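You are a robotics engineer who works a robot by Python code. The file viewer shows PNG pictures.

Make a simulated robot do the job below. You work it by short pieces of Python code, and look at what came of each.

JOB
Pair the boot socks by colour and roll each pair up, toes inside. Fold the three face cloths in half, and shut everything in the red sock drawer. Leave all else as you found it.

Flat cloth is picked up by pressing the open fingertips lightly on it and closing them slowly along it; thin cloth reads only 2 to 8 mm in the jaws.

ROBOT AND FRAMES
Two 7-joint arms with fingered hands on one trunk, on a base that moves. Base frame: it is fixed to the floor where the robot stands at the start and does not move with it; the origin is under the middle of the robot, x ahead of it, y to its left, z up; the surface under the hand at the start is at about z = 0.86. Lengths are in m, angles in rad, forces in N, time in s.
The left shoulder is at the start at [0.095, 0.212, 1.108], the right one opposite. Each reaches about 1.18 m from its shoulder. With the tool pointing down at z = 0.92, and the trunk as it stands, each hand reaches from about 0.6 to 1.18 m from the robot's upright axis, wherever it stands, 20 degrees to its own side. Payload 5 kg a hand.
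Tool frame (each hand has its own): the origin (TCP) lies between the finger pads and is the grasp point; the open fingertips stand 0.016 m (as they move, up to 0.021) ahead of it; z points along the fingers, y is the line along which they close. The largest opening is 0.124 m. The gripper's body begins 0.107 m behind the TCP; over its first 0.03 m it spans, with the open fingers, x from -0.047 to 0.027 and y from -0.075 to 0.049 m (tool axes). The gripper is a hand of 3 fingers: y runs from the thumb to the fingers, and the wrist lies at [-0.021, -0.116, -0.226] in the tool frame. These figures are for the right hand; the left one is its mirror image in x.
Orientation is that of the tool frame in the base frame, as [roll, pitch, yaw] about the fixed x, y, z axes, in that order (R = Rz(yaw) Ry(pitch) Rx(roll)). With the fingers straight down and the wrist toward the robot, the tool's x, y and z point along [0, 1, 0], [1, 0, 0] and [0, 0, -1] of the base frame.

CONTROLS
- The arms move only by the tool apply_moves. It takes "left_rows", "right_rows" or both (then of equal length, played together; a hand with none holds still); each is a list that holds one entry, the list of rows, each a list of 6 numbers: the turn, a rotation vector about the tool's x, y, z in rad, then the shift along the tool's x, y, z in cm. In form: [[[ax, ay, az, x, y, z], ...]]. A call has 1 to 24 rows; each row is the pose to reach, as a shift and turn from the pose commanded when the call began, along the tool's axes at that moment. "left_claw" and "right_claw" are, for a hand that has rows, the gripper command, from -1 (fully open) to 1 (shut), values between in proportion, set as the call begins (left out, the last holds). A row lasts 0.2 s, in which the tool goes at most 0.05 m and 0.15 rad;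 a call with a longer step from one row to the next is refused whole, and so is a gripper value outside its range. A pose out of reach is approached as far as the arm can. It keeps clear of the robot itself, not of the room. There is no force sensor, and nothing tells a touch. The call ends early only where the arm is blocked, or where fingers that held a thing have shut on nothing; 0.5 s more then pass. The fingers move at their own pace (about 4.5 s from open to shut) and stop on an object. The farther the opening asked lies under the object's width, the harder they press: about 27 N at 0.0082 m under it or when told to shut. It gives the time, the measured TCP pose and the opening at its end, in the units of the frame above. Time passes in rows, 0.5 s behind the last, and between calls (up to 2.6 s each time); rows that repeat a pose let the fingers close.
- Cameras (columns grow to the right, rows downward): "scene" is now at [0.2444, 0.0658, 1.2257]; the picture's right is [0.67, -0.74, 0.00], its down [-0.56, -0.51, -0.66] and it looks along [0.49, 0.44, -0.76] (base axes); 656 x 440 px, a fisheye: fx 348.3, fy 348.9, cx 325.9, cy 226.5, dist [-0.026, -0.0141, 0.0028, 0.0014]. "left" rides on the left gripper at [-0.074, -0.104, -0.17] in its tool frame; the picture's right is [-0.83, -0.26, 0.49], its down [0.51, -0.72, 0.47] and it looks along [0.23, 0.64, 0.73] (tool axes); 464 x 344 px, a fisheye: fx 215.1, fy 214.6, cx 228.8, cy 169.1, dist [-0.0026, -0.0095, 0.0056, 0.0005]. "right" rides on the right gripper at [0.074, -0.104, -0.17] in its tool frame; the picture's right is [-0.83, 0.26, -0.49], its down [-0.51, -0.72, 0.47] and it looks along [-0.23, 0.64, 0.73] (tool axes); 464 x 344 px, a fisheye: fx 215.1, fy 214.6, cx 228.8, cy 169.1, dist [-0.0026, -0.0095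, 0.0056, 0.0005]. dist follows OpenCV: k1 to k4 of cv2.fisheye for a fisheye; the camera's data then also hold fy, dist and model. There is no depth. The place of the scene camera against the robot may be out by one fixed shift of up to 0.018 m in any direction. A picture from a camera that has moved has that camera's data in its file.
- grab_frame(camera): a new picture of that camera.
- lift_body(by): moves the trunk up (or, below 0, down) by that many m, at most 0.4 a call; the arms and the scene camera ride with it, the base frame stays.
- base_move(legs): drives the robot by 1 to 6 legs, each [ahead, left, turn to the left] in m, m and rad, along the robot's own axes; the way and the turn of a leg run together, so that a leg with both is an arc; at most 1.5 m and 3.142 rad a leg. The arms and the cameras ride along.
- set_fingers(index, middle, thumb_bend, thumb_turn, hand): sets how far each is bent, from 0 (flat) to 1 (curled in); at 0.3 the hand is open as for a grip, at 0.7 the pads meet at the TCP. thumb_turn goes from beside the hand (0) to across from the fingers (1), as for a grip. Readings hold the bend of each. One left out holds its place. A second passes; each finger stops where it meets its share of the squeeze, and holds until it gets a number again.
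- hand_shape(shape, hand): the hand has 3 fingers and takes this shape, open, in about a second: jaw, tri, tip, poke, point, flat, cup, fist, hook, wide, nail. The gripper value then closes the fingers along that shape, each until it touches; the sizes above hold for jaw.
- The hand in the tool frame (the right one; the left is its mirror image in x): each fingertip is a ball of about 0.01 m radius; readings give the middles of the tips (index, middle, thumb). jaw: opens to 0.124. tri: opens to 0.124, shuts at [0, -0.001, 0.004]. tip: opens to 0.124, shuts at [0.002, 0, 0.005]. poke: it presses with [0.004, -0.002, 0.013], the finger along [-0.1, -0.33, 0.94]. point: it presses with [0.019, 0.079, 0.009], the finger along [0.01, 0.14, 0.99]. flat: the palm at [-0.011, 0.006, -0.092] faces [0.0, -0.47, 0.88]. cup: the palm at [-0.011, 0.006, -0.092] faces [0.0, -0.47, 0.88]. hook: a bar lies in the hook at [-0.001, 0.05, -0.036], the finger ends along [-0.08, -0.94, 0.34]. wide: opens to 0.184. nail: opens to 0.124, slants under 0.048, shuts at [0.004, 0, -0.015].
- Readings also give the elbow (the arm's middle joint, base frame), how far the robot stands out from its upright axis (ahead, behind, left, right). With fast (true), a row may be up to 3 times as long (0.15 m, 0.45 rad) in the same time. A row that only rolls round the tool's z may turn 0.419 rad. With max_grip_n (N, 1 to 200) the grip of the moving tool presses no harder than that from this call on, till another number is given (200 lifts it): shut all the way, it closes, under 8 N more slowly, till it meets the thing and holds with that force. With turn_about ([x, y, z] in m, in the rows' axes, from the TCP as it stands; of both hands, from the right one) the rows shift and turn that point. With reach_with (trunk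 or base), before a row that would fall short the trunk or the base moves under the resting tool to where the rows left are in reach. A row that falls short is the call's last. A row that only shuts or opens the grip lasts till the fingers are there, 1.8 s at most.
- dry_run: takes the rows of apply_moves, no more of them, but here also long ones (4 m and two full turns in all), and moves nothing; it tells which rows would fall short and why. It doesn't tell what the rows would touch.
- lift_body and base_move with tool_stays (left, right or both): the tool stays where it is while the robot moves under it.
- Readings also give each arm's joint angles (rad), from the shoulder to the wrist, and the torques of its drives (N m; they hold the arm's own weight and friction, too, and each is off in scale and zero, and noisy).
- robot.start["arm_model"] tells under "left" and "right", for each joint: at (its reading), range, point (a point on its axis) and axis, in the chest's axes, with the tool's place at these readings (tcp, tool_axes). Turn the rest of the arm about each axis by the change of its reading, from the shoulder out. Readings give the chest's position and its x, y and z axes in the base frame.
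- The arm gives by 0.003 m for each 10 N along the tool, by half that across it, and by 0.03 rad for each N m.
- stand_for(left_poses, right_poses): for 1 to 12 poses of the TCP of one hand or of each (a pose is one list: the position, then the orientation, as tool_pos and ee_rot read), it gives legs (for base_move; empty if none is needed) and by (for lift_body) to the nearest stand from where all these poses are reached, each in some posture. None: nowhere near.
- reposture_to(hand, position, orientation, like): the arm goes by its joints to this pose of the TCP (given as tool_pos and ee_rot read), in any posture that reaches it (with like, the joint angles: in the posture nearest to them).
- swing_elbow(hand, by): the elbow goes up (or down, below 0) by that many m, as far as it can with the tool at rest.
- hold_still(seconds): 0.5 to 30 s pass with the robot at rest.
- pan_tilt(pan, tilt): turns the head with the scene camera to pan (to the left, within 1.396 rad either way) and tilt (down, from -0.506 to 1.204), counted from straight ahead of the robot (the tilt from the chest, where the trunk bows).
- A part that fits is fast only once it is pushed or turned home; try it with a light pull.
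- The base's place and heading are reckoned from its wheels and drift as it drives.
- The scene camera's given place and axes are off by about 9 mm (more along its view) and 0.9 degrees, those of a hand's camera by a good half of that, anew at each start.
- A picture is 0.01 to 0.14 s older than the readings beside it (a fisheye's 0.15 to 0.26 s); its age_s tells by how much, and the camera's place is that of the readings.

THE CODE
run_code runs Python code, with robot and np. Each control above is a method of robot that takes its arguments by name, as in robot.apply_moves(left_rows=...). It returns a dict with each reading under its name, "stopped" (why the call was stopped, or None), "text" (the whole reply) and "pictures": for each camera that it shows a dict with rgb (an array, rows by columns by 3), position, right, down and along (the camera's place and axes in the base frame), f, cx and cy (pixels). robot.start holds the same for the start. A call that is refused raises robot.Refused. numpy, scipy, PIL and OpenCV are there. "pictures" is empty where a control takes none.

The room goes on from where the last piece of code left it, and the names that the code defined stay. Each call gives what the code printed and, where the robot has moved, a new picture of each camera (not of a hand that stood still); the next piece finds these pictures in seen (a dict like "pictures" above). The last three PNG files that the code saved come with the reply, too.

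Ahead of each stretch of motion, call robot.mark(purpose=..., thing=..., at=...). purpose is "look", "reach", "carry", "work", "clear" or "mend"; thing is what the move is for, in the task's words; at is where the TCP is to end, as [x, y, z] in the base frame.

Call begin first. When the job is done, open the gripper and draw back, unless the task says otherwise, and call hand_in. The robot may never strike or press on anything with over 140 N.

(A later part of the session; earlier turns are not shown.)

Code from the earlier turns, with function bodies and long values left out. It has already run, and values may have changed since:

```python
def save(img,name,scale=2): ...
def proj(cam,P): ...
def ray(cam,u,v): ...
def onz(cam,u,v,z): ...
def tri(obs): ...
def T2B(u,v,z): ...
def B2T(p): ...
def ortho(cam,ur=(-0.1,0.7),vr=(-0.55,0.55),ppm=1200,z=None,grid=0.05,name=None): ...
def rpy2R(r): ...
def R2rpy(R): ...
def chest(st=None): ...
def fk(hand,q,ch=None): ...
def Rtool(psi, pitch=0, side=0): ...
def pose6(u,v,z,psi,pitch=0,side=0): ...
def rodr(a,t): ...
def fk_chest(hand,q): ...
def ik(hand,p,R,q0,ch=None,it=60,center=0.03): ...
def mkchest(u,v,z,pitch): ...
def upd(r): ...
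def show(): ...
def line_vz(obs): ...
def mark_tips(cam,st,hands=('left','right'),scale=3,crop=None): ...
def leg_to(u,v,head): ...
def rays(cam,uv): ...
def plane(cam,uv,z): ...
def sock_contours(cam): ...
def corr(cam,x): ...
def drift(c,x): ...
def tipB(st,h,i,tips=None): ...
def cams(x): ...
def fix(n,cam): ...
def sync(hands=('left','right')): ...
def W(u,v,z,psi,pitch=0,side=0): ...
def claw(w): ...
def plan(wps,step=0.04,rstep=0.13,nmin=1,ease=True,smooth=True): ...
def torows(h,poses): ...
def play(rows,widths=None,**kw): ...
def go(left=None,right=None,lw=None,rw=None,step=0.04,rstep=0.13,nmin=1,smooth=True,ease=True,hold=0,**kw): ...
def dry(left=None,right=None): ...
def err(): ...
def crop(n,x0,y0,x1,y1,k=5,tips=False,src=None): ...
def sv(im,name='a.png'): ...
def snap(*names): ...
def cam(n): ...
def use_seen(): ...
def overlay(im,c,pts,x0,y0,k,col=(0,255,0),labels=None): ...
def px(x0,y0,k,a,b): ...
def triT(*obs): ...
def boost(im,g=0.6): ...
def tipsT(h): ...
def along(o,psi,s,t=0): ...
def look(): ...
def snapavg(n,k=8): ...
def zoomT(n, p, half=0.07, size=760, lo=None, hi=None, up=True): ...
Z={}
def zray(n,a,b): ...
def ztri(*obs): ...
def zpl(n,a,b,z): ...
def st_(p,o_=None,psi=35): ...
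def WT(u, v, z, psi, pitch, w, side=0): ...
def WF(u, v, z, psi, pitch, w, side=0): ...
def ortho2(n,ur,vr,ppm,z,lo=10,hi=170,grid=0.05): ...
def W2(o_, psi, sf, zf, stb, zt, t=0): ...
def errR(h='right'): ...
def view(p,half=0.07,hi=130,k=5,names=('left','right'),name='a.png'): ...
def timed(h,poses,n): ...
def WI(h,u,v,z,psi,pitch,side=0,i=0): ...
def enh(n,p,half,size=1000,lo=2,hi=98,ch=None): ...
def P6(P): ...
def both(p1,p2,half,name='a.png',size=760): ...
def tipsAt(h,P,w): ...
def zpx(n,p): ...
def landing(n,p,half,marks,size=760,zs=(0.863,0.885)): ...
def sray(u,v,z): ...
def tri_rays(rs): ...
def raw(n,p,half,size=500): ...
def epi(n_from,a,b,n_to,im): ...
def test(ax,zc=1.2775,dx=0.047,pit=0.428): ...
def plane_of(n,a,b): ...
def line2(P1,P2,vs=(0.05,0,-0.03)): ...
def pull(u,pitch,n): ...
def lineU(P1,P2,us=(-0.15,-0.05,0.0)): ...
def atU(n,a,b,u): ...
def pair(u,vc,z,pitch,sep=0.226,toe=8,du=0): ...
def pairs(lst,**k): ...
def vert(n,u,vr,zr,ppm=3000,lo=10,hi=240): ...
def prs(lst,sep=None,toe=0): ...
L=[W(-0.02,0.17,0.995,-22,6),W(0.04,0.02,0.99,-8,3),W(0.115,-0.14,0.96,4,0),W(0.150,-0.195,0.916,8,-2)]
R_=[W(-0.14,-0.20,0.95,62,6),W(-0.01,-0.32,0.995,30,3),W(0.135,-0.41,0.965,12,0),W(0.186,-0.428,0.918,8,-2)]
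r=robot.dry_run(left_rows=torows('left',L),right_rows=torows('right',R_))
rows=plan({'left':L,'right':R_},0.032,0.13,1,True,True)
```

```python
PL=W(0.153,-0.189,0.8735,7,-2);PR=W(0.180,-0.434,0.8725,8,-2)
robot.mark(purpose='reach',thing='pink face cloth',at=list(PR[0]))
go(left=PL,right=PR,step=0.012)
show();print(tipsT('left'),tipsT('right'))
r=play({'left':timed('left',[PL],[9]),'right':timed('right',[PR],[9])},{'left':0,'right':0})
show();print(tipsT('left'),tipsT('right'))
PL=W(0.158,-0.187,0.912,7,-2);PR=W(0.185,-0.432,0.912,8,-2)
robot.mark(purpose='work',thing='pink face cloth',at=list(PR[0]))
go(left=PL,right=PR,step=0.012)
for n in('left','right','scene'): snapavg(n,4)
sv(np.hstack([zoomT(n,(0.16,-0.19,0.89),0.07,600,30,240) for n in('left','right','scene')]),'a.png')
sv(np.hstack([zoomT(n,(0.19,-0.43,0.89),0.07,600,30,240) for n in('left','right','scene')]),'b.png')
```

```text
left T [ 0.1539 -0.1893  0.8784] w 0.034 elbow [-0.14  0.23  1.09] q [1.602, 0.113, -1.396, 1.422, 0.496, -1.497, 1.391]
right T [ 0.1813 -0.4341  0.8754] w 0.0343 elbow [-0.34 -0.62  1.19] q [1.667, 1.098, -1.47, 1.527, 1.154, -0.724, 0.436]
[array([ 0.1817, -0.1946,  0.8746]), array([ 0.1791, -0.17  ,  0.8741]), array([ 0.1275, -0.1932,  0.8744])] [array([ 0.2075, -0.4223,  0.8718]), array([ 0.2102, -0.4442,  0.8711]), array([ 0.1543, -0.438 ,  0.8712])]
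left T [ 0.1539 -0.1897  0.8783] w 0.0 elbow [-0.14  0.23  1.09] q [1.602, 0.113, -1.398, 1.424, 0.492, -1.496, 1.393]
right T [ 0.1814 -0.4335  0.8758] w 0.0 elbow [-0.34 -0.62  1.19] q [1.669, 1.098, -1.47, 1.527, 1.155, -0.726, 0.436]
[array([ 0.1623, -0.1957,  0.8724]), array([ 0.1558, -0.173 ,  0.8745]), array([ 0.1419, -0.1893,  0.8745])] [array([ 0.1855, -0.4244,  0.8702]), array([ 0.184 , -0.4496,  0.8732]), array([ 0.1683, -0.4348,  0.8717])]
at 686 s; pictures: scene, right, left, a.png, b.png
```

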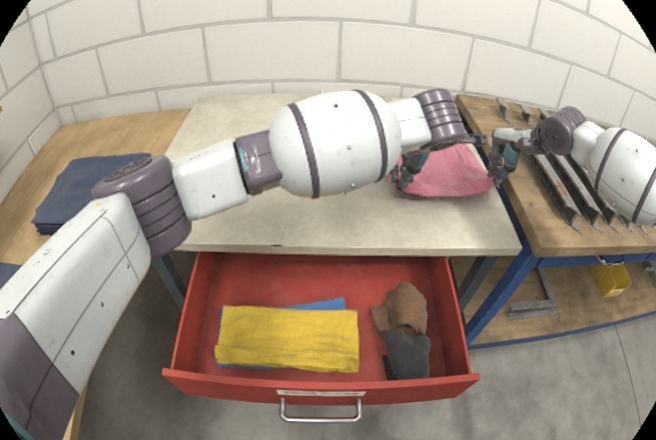

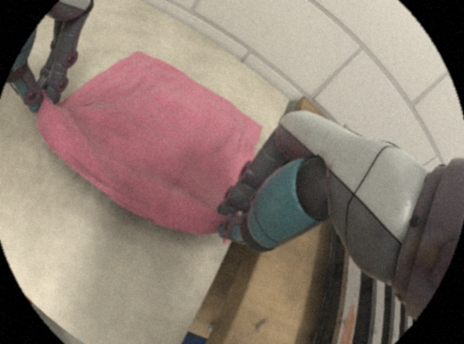

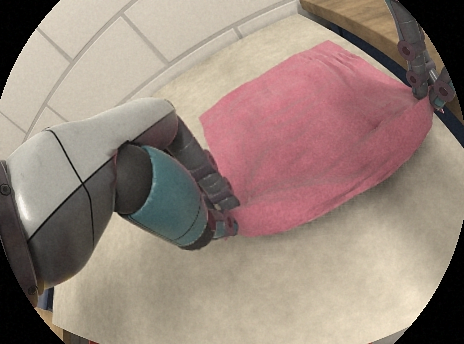

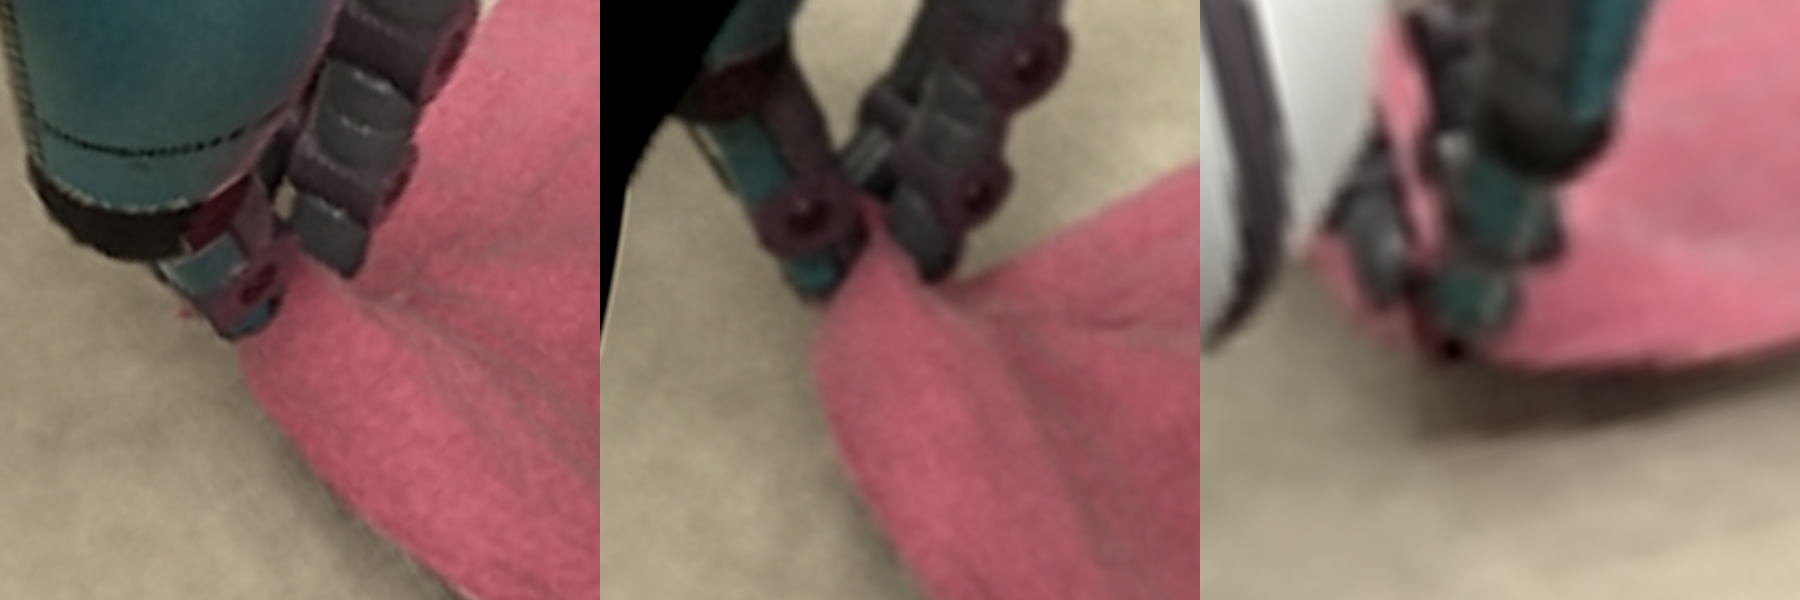

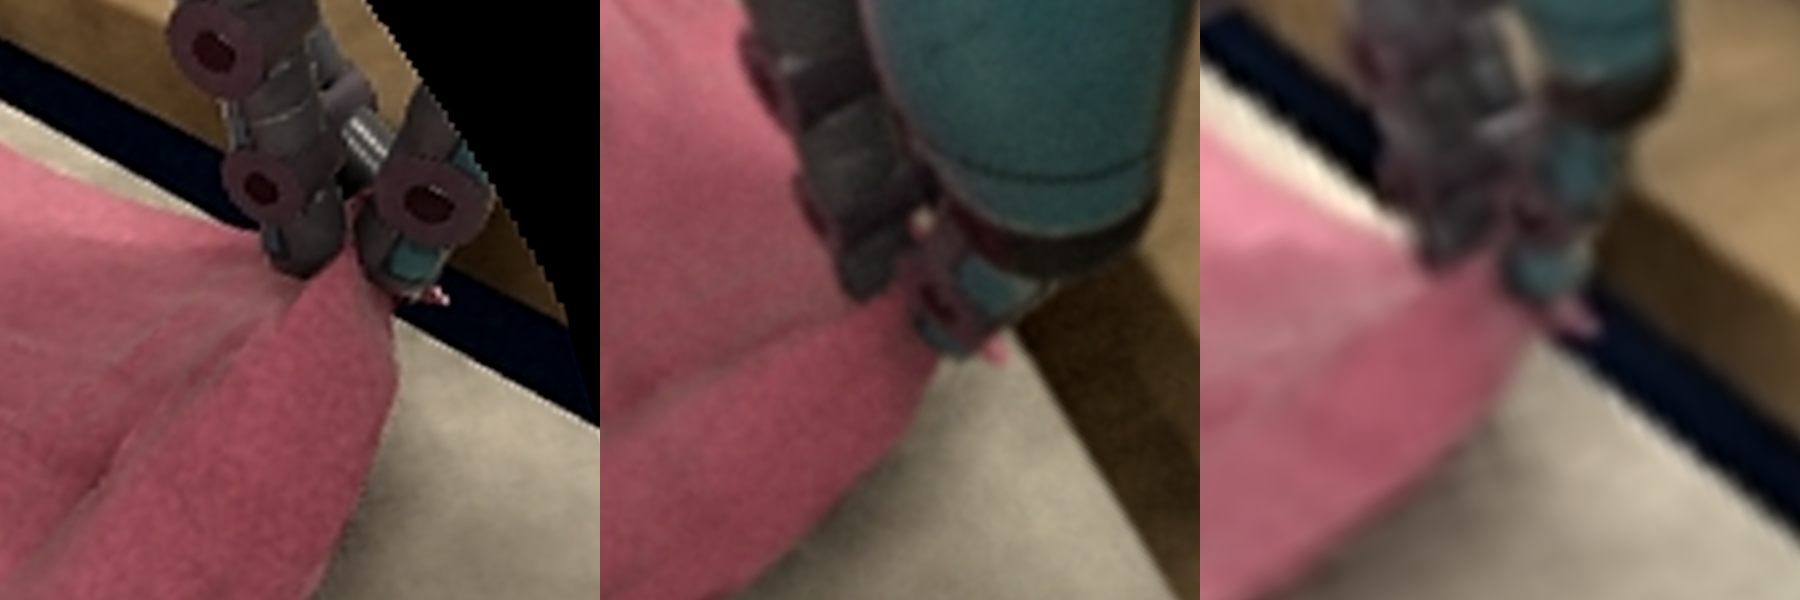

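```python
def rp(u,v,z,psi,pitch,sep):
    a=np.radians(psi);d=np.array([-np.sin(a),np.cos(a)])*sep/2
    return W(u+d[0],v+d[1],z,psi,pitch),W(u-d[0],v-d[1],z,psi,pitch)
P=[rp(0.20,-0.295,0.99,6.5,-2,0.249),rp(0.215,-0.26,1.09,5,-1,0.251),rp(0.195,-0.16,1.16,3,2,0.253),rp(0.13,-0.02,1.17,0,5,0.255)]
L=[p[0] for p in P];R_=[p[1] for p in P]
r=robot.dry_run(left_rows=torows('left',L),right_rows=torows('right',R_));print(r['text'][:100])
robot.mark(purpose='carry',thing='pink face cloth',at=list(R_[-1][0]))
go(left=L,right=R_,step=0.028)
show()
for n in('left','right','scene'): snapavg(n,6)
sv(vert('scene',0.125,(-0.24,0.2),(0.84,1.22),2400),'a.png')
sv(np.hstack([zoomT('left',(0.13,-0.08,1.03),0.16,750),zoomT('right',(0.13,0.04,1.03),0.16,750)]),'b.png')
```

```text
every row is in reach
left fingertips at the last pose, as now bent (base frame): [[0.604, 0.51, 1.1
left T [0.1315 0.1081 1.1697] w 0.0 elbow [-0.18  0.47  1.21] q [1.808, 0.632, -1.023, 1.787, 1.002, -1.724, 0.948]
right T [ 0.1318 -0.1476  1.1698] w 0.0 elbow [-0.21 -0.52  1.31] q [2.077, 0.768, -1.391, 1.789, 1.204, -1.491, 1.0]
at 694 s; pictures: scene, right, left, a.png, b.png
```

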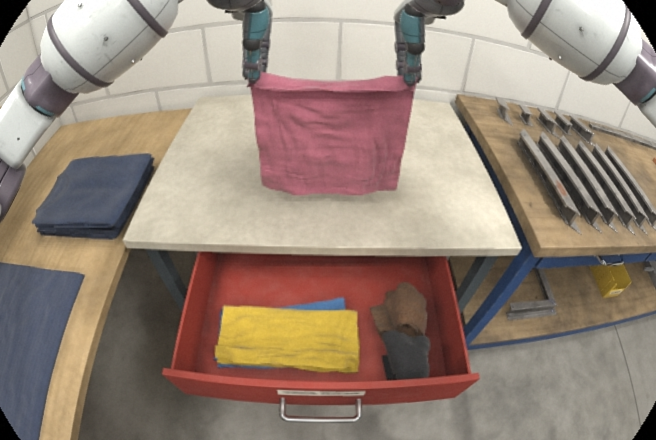

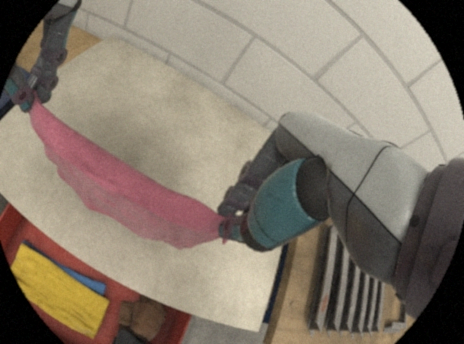

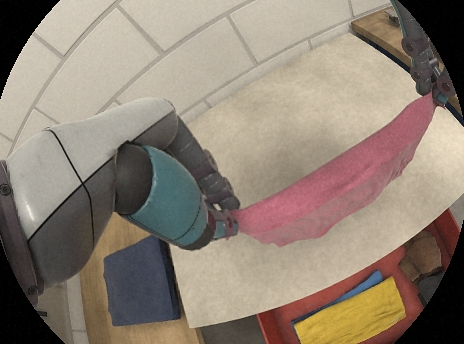

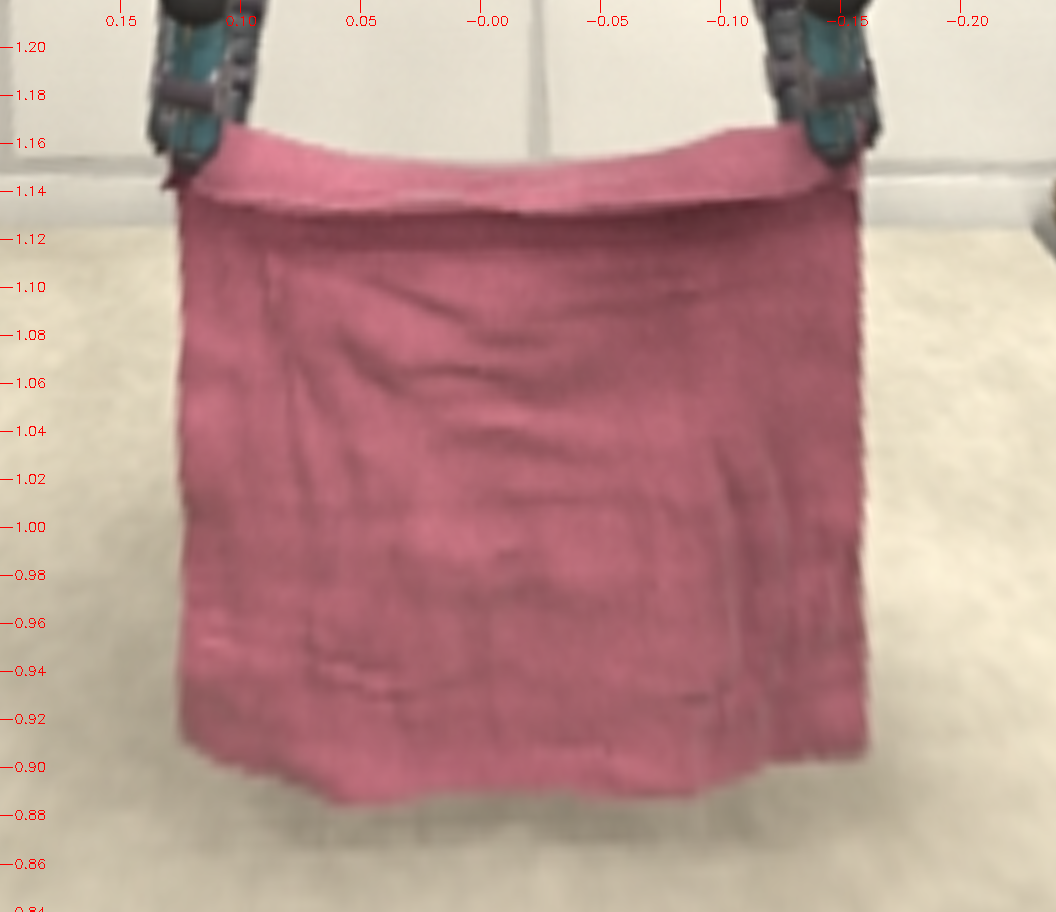

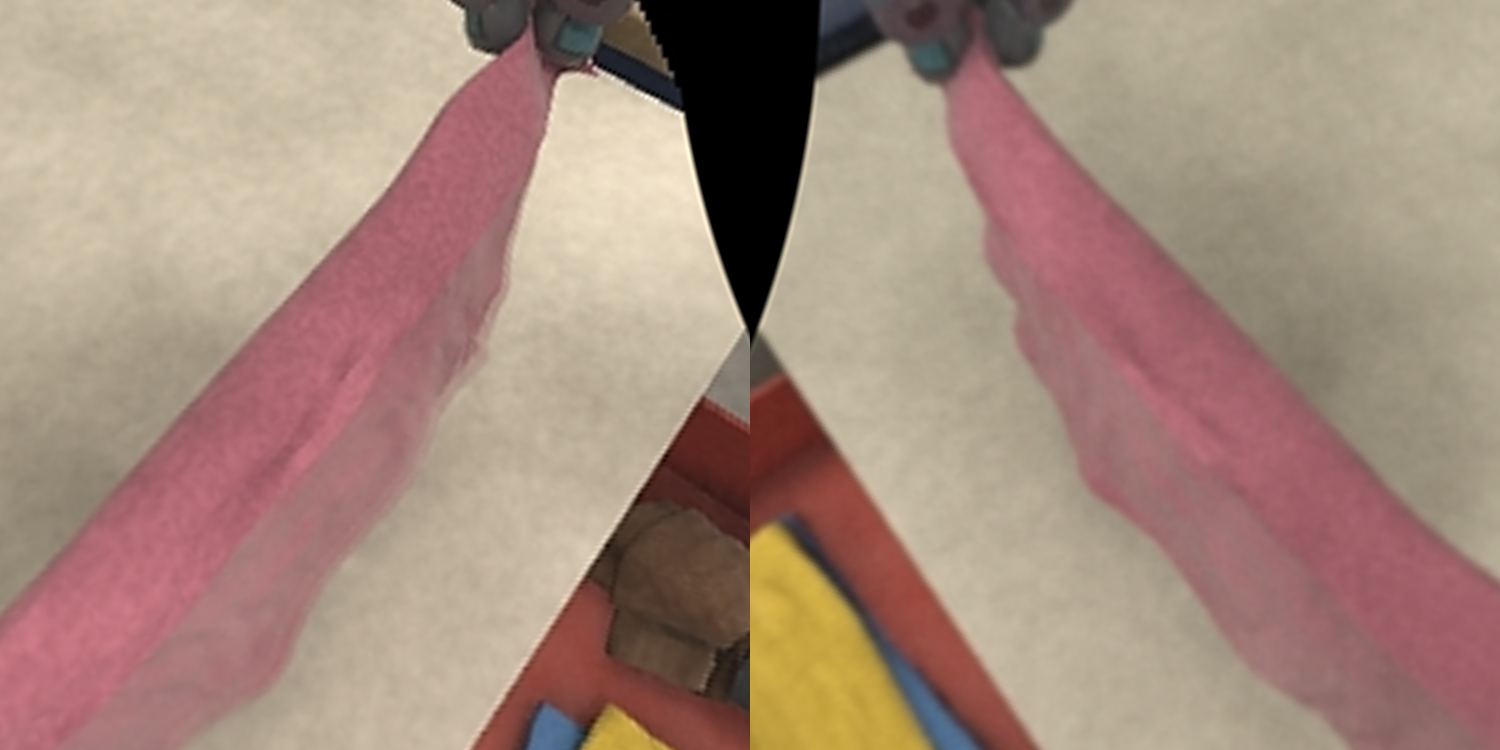

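```python
SEP=0.256
carry=[(0.03,0.03,1.175,7),(-0.07,0.06,1.135,13),(-0.15,0.069,1.06,23),(-0.186,0.069,1.014,29)]
ph1=[(-0.182,0.069,0.990,28),(-0.147,0.069,0.955,23),(-0.103,0.069,0.910,16),(-0.059,0.069,0.865,8)]
L,R_=prs(carry+ph1)
r=robot.dry_run(left_rows=torows('left',L),right_rows=torows('right',R_));print(r['text'][:100])
L,R_=prs(carry)
robot.mark(purpose='carry',thing='pink face cloth',at=list(R_[-1][0]))
go(left=L,right=R_,step=0.026)
for n in('left','right','scene'): snapavg(n,4)
sv(np.hstack([zoomT('left',(-0.19,0.0,0.78),0.16,600),zoomT('right',(-0.19,0.15,0.78),0.16,600),zoomT('scene',(-0.19,0.07,0.78),0.22,600)]),'a.png')
sv(ortho2('scene',(-0.3,0.0),(-0.15,0.3),2400,0.74,10,240),'c.png')
```

```text
every row is in reach
left fingertips at the last pose, as now bent (base frame): [[0.395, 0.53, 0.8
at 703 s; pictures: scene, right, left, a.png, c.png
```

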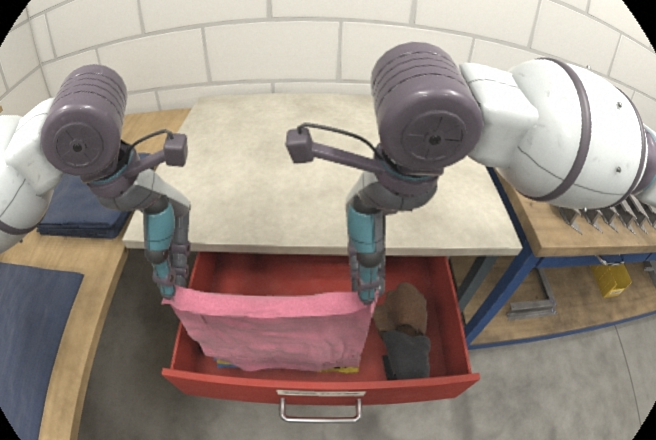

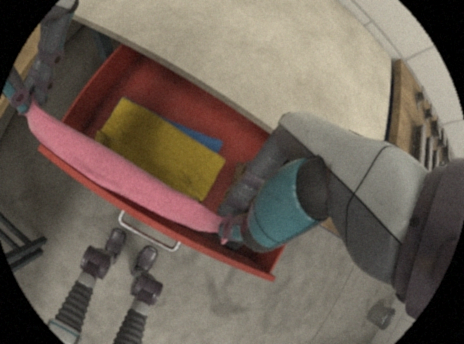

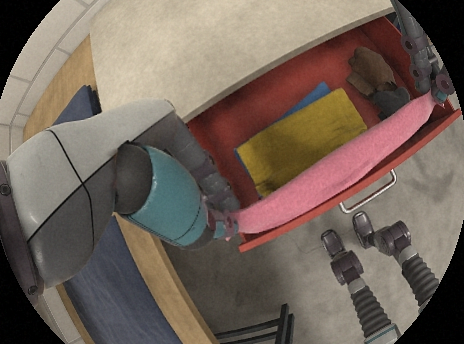

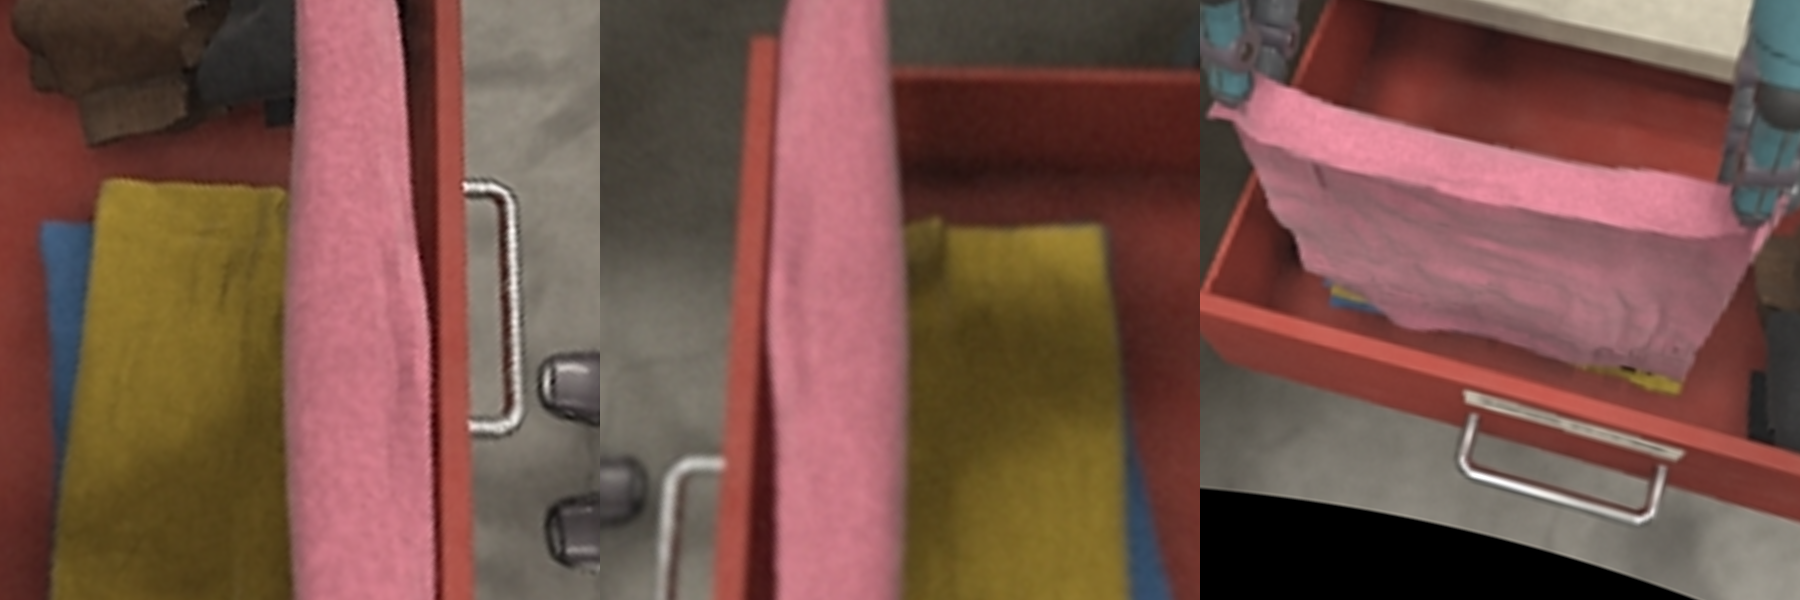

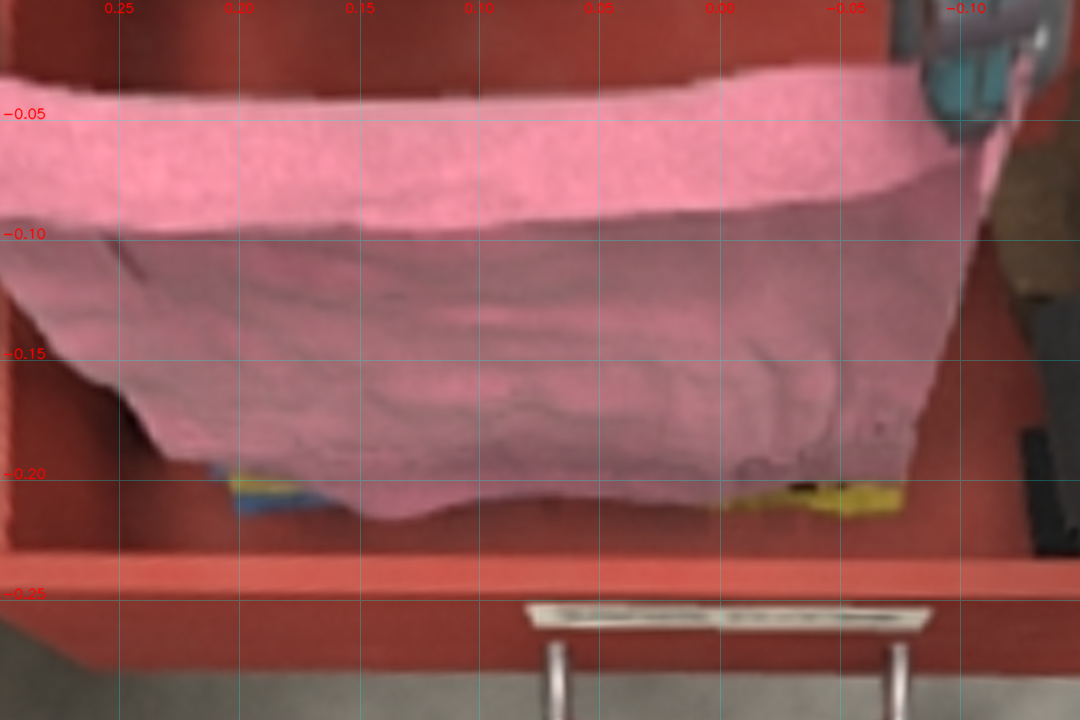

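```python
ph1=[(-0.180,0.067,0.994,28),(-0.146,0.067,0.958,23),(-0.102,0.067,0.913,16),(-0.058,0.067,0.868,8)]
L,R_=prs(ph1)
robot.mark(purpose='work',thing='pink face cloth',at=list(R_[-1][0]))
go(left=L,right=R_,step=0.016)
show()
for n in('left','right','scene'): snapavg(n,6)
sv(np.hstack([ortho2('left',(-0.28,0.0),(-0.12,0.27),2200,0.728,10,240),ortho2('right',(-0.28,0.0),(-0.12,0.27),2200,0.728,10,240)]),'a.png')
sv(ortho2('scene',(-0.3,0.0),(-0.15,0.3),2400,0.728,10,240),'c.png')
```

```text
left T [-0.0571  0.1955  0.8675] w 0.0 elbow [-0.35  0.6   1.11] q [1.347, 1.035, -1.223, 2.238, 0.717, -1.388, 1.18]
right T [-0.0562 -0.0614  0.8675] w 0.0 elbow [-0.22 -0.51  1.17] q [1.738, 0.752, -1.674, 2.189, 0.742, -1.415, 1.532]
at 707 s; pictures: scene, right, left, a.png, c.png
```

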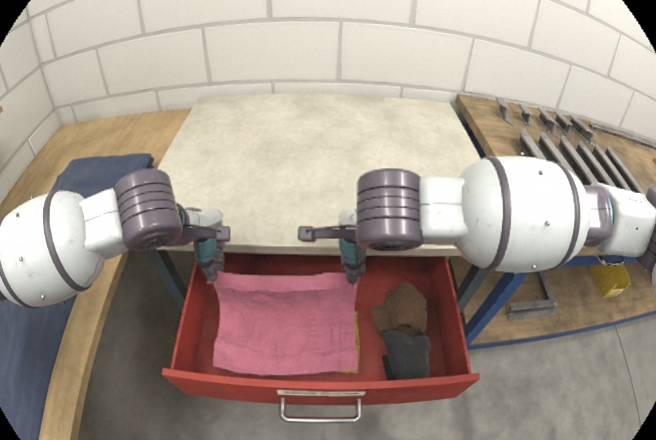

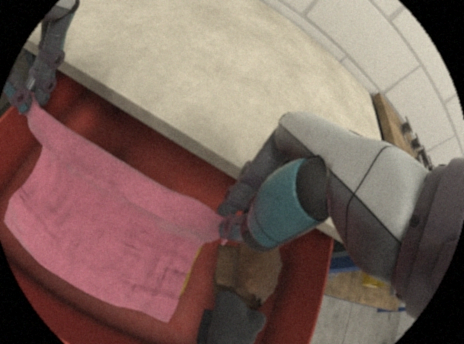

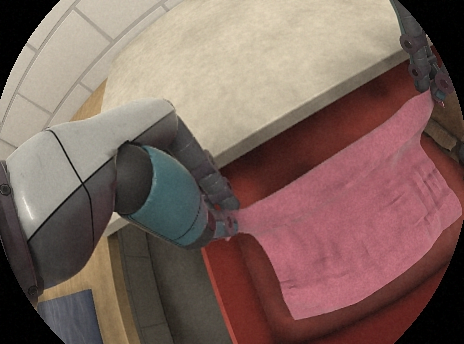

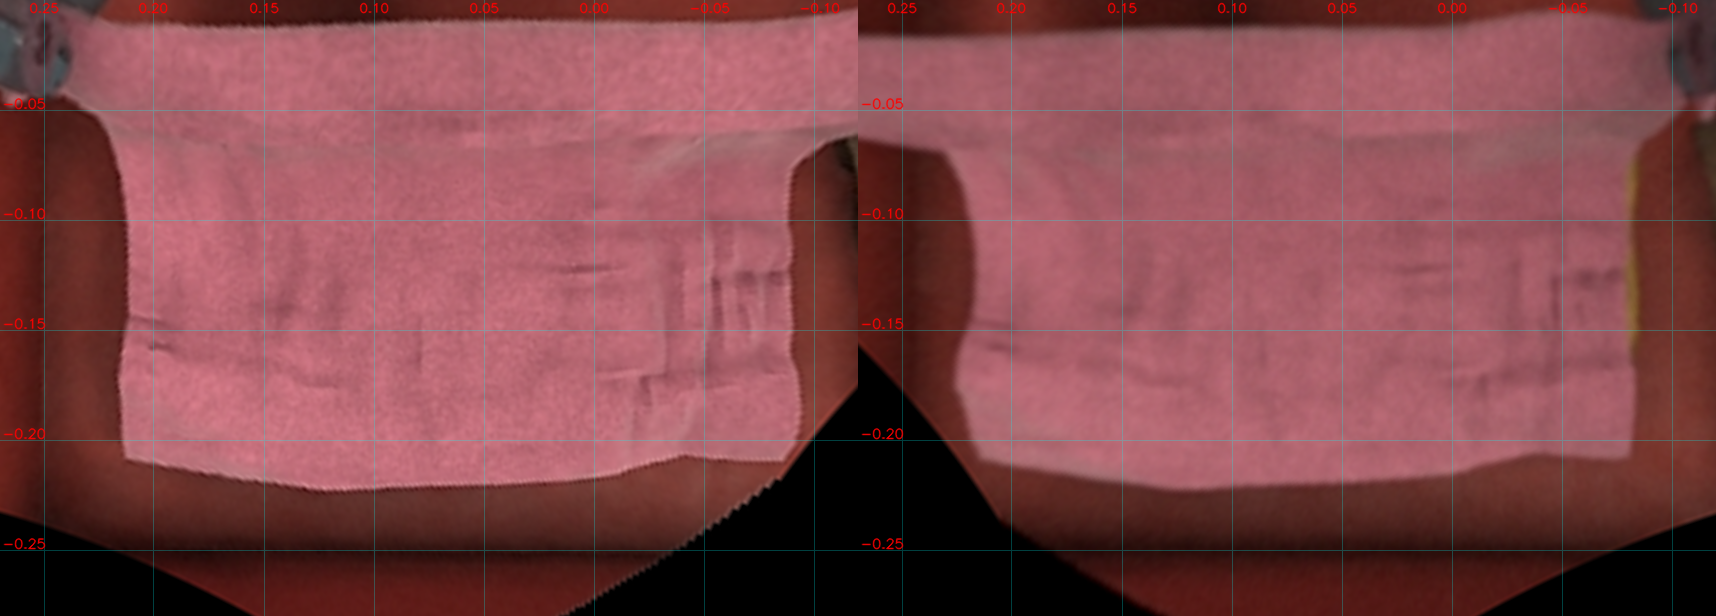

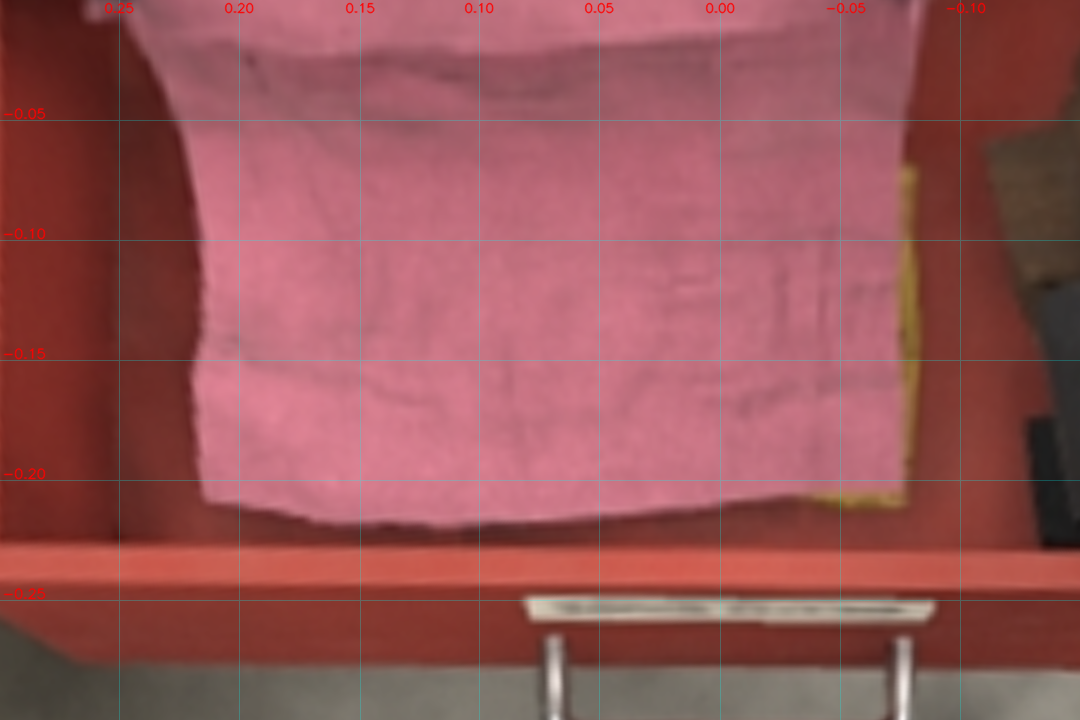

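```python
ph2=[(-0.072,0.067,0.850,8),(-0.112,0.067,0.827,9),(-0.150,0.067,0.799,11),(-0.176,0.067,0.770,14)]
L,R_=prs(ph2)
robot.mark(purpose='work',thing='pink face cloth',at=list(R_[-1][0]))
go(left=L,right=R_,step=0.014)
show()
for n in('left','right','scene'): snapavg(n,6)
sv(np.hstack([ortho2('left',(-0.28,0.0),(-0.12,0.27),2200,0.734,10,240),ortho2('right',(-0.28,0.0),(-0.12,0.27),2200,0.734,10,240)]),'a.png')
sv(np.hstack([zoomT('left',(-0.165,-0.05,0.74),0.09,750),zoomT('right',(-0.165,0.19,0.74),0.09,750)]),'b.png')
sv(ortho2('scene',(-0.3,0.0),(-0.15,0.3),2400,0.734,10,240),'c.png')
```

```text
left T [-0.1744  0.1945  0.7703] w 0.0 elbow [-0.4   0.62  1.09] q [1.155, 1.089, -1.323, 2.335, 0.559, -1.342, 1.297]
right T [-0.1744 -0.0618  0.7699] w 0.0 elbow [-0.24 -0.52  1.11] q [1.58, 0.754, -1.798, 2.286, 0.588, -1.438, 1.676]
at 710 s; pictures: scene, right, left, a.png, b.png, c.png
```

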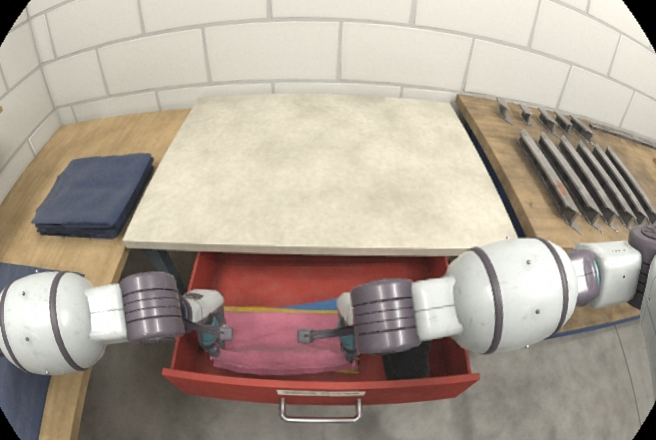

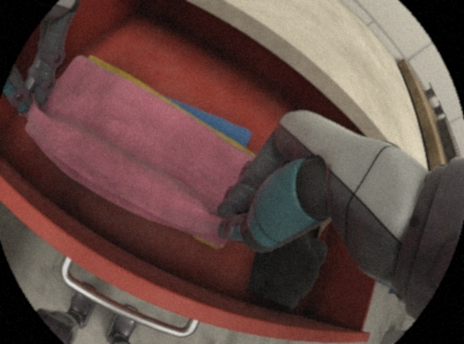

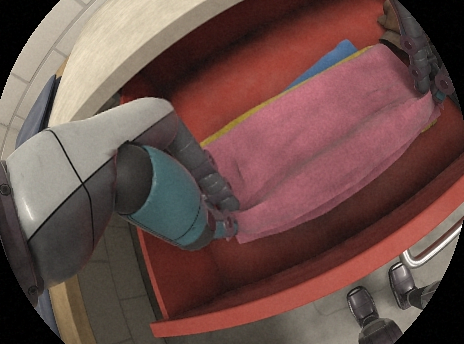

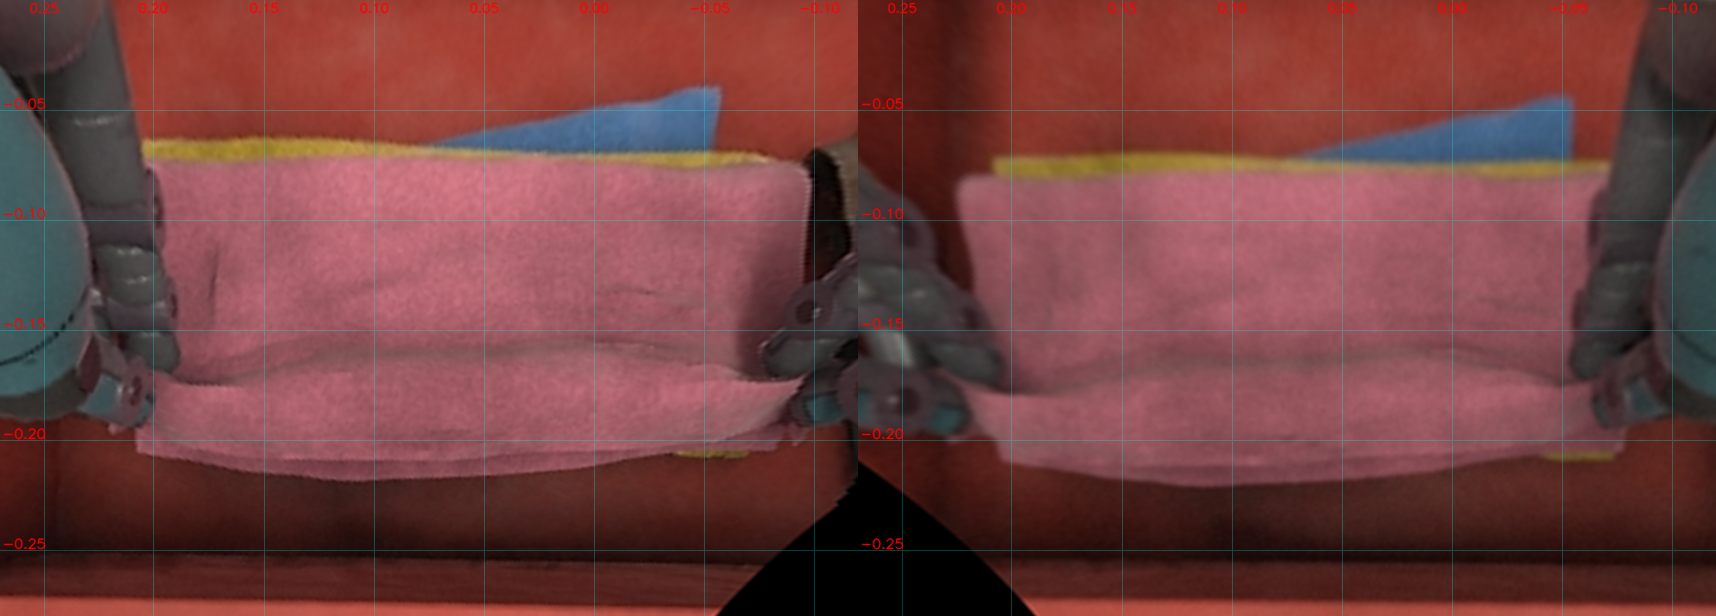

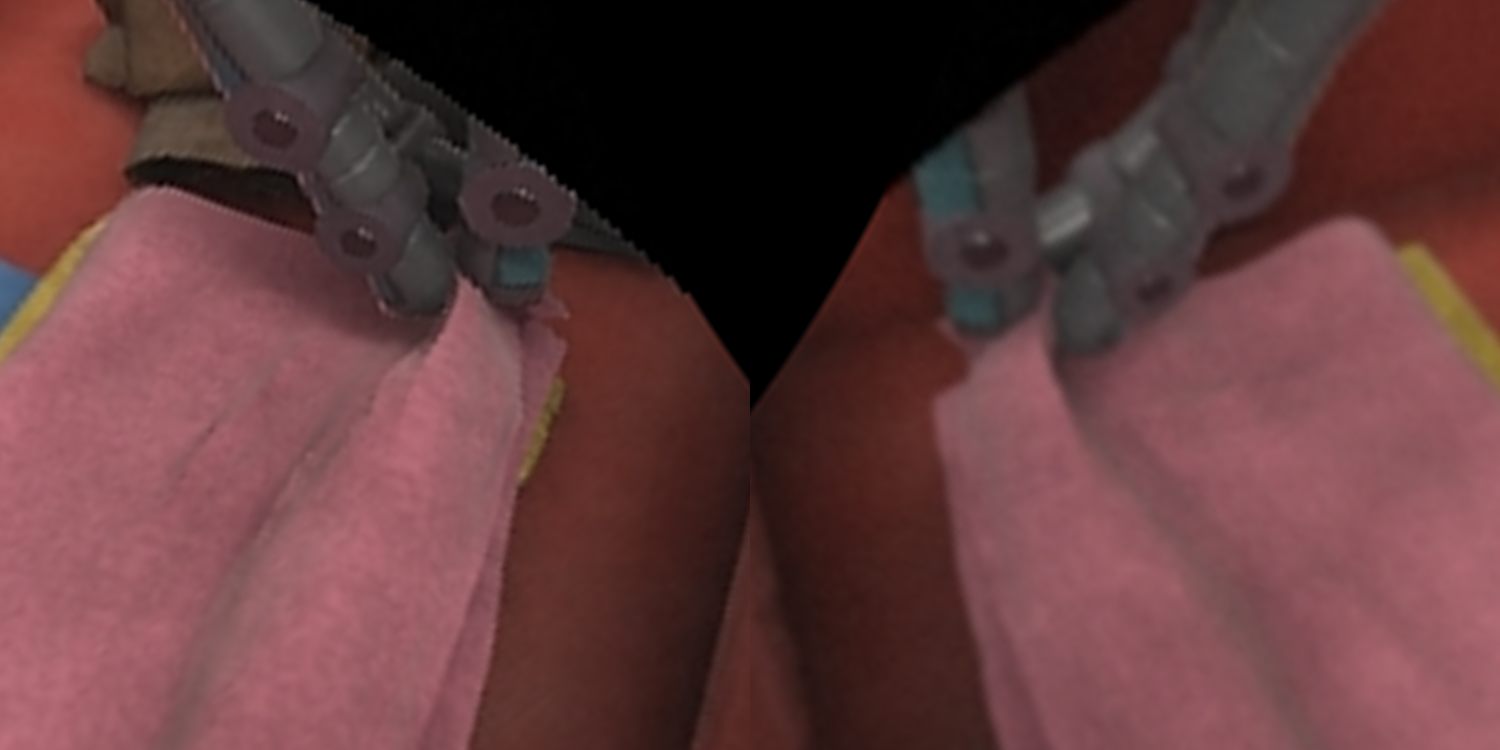

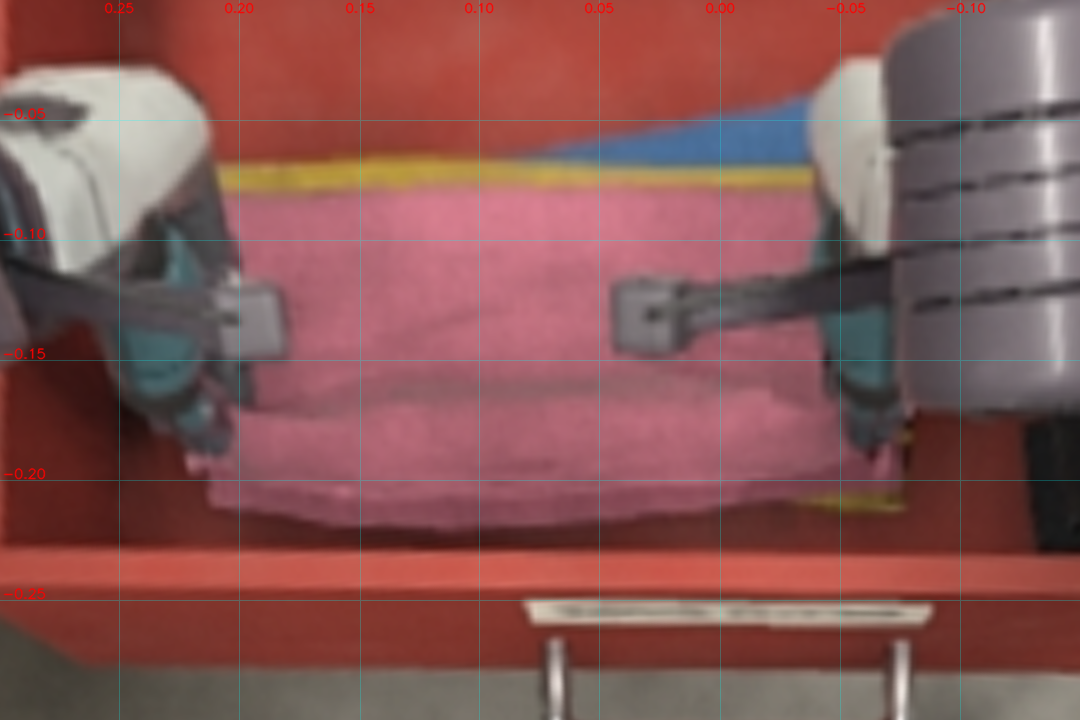

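```python
robot.mark(purpose='work',thing='pink face cloth',at=list(T2B(-0.183,-0.061,0.76)))
L=[W(-0.184,0.195,0.762,0,17)];R_=[W(-0.183,-0.061,0.760,0,17)]
play({'left':timed('left',L,[2]),'right':timed('right',R_,[2])})
robot.mark(purpose='clear',thing='pink face cloth',at=list(T2B(-0.17,-0.061,0.84)))
L=[W(-0.190,0.195,0.761,0,17),W(-0.191,0.195,0.764,0,17),W(-0.188,0.194,0.80,0,17),W(-0.17,0.192,0.845,0,16)]
R_=[W(-0.189,-0.061,0.759,0,17),W(-0.190,-0.061,0.762,0,17),W(-0.188,-0.061,0.80,0,17),W(-0.17,-0.061,0.845,0,16)]
n=[3,3,2,2]
play({'left':timed('left',L,n),'right':timed('right',R_,n)},{'left':0.03,'right':0.03})
show()
for n in('left','right','scene'): snapavg(n,6)
sv(np.hstack([ortho2('left',(-0.28,0.0),(-0.12,0.27),2200,0.734,10,240),ortho2('right',(-0.28,0.0),(-0.12,0.27),2200,0.734,10,240)]),'a.png')
sv(np.hstack([zoomT('left',(-0.15,-0.05,0.735),0.1,750),zoomT('right',(-0.15,0.19,0.735),0.1,750)]),'b.png')
sv(np.hstack([zoomT(n,(-0.14,-0.17,0.73),0.13,600,0,170) for n in('left','right','scene')]),'c.png');ZG=dict(Z)
```

```text
left T [-0.1694  0.1923  0.8455] w 0.0292 elbow [-0.39  0.62  1.11] q [1.267, 1.105, -1.253, 2.402, 0.756, -1.452, 1.271]
right T [-0.1686 -0.0614  0.846 ] w 0.0313 elbow [-0.23 -0.52  1.15] q [1.682, 0.771, -1.71, 2.347, 0.791, -1.499, 1.641]
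at 713 s; pictures: scene, right, left, a.png, b.png, c.png
```

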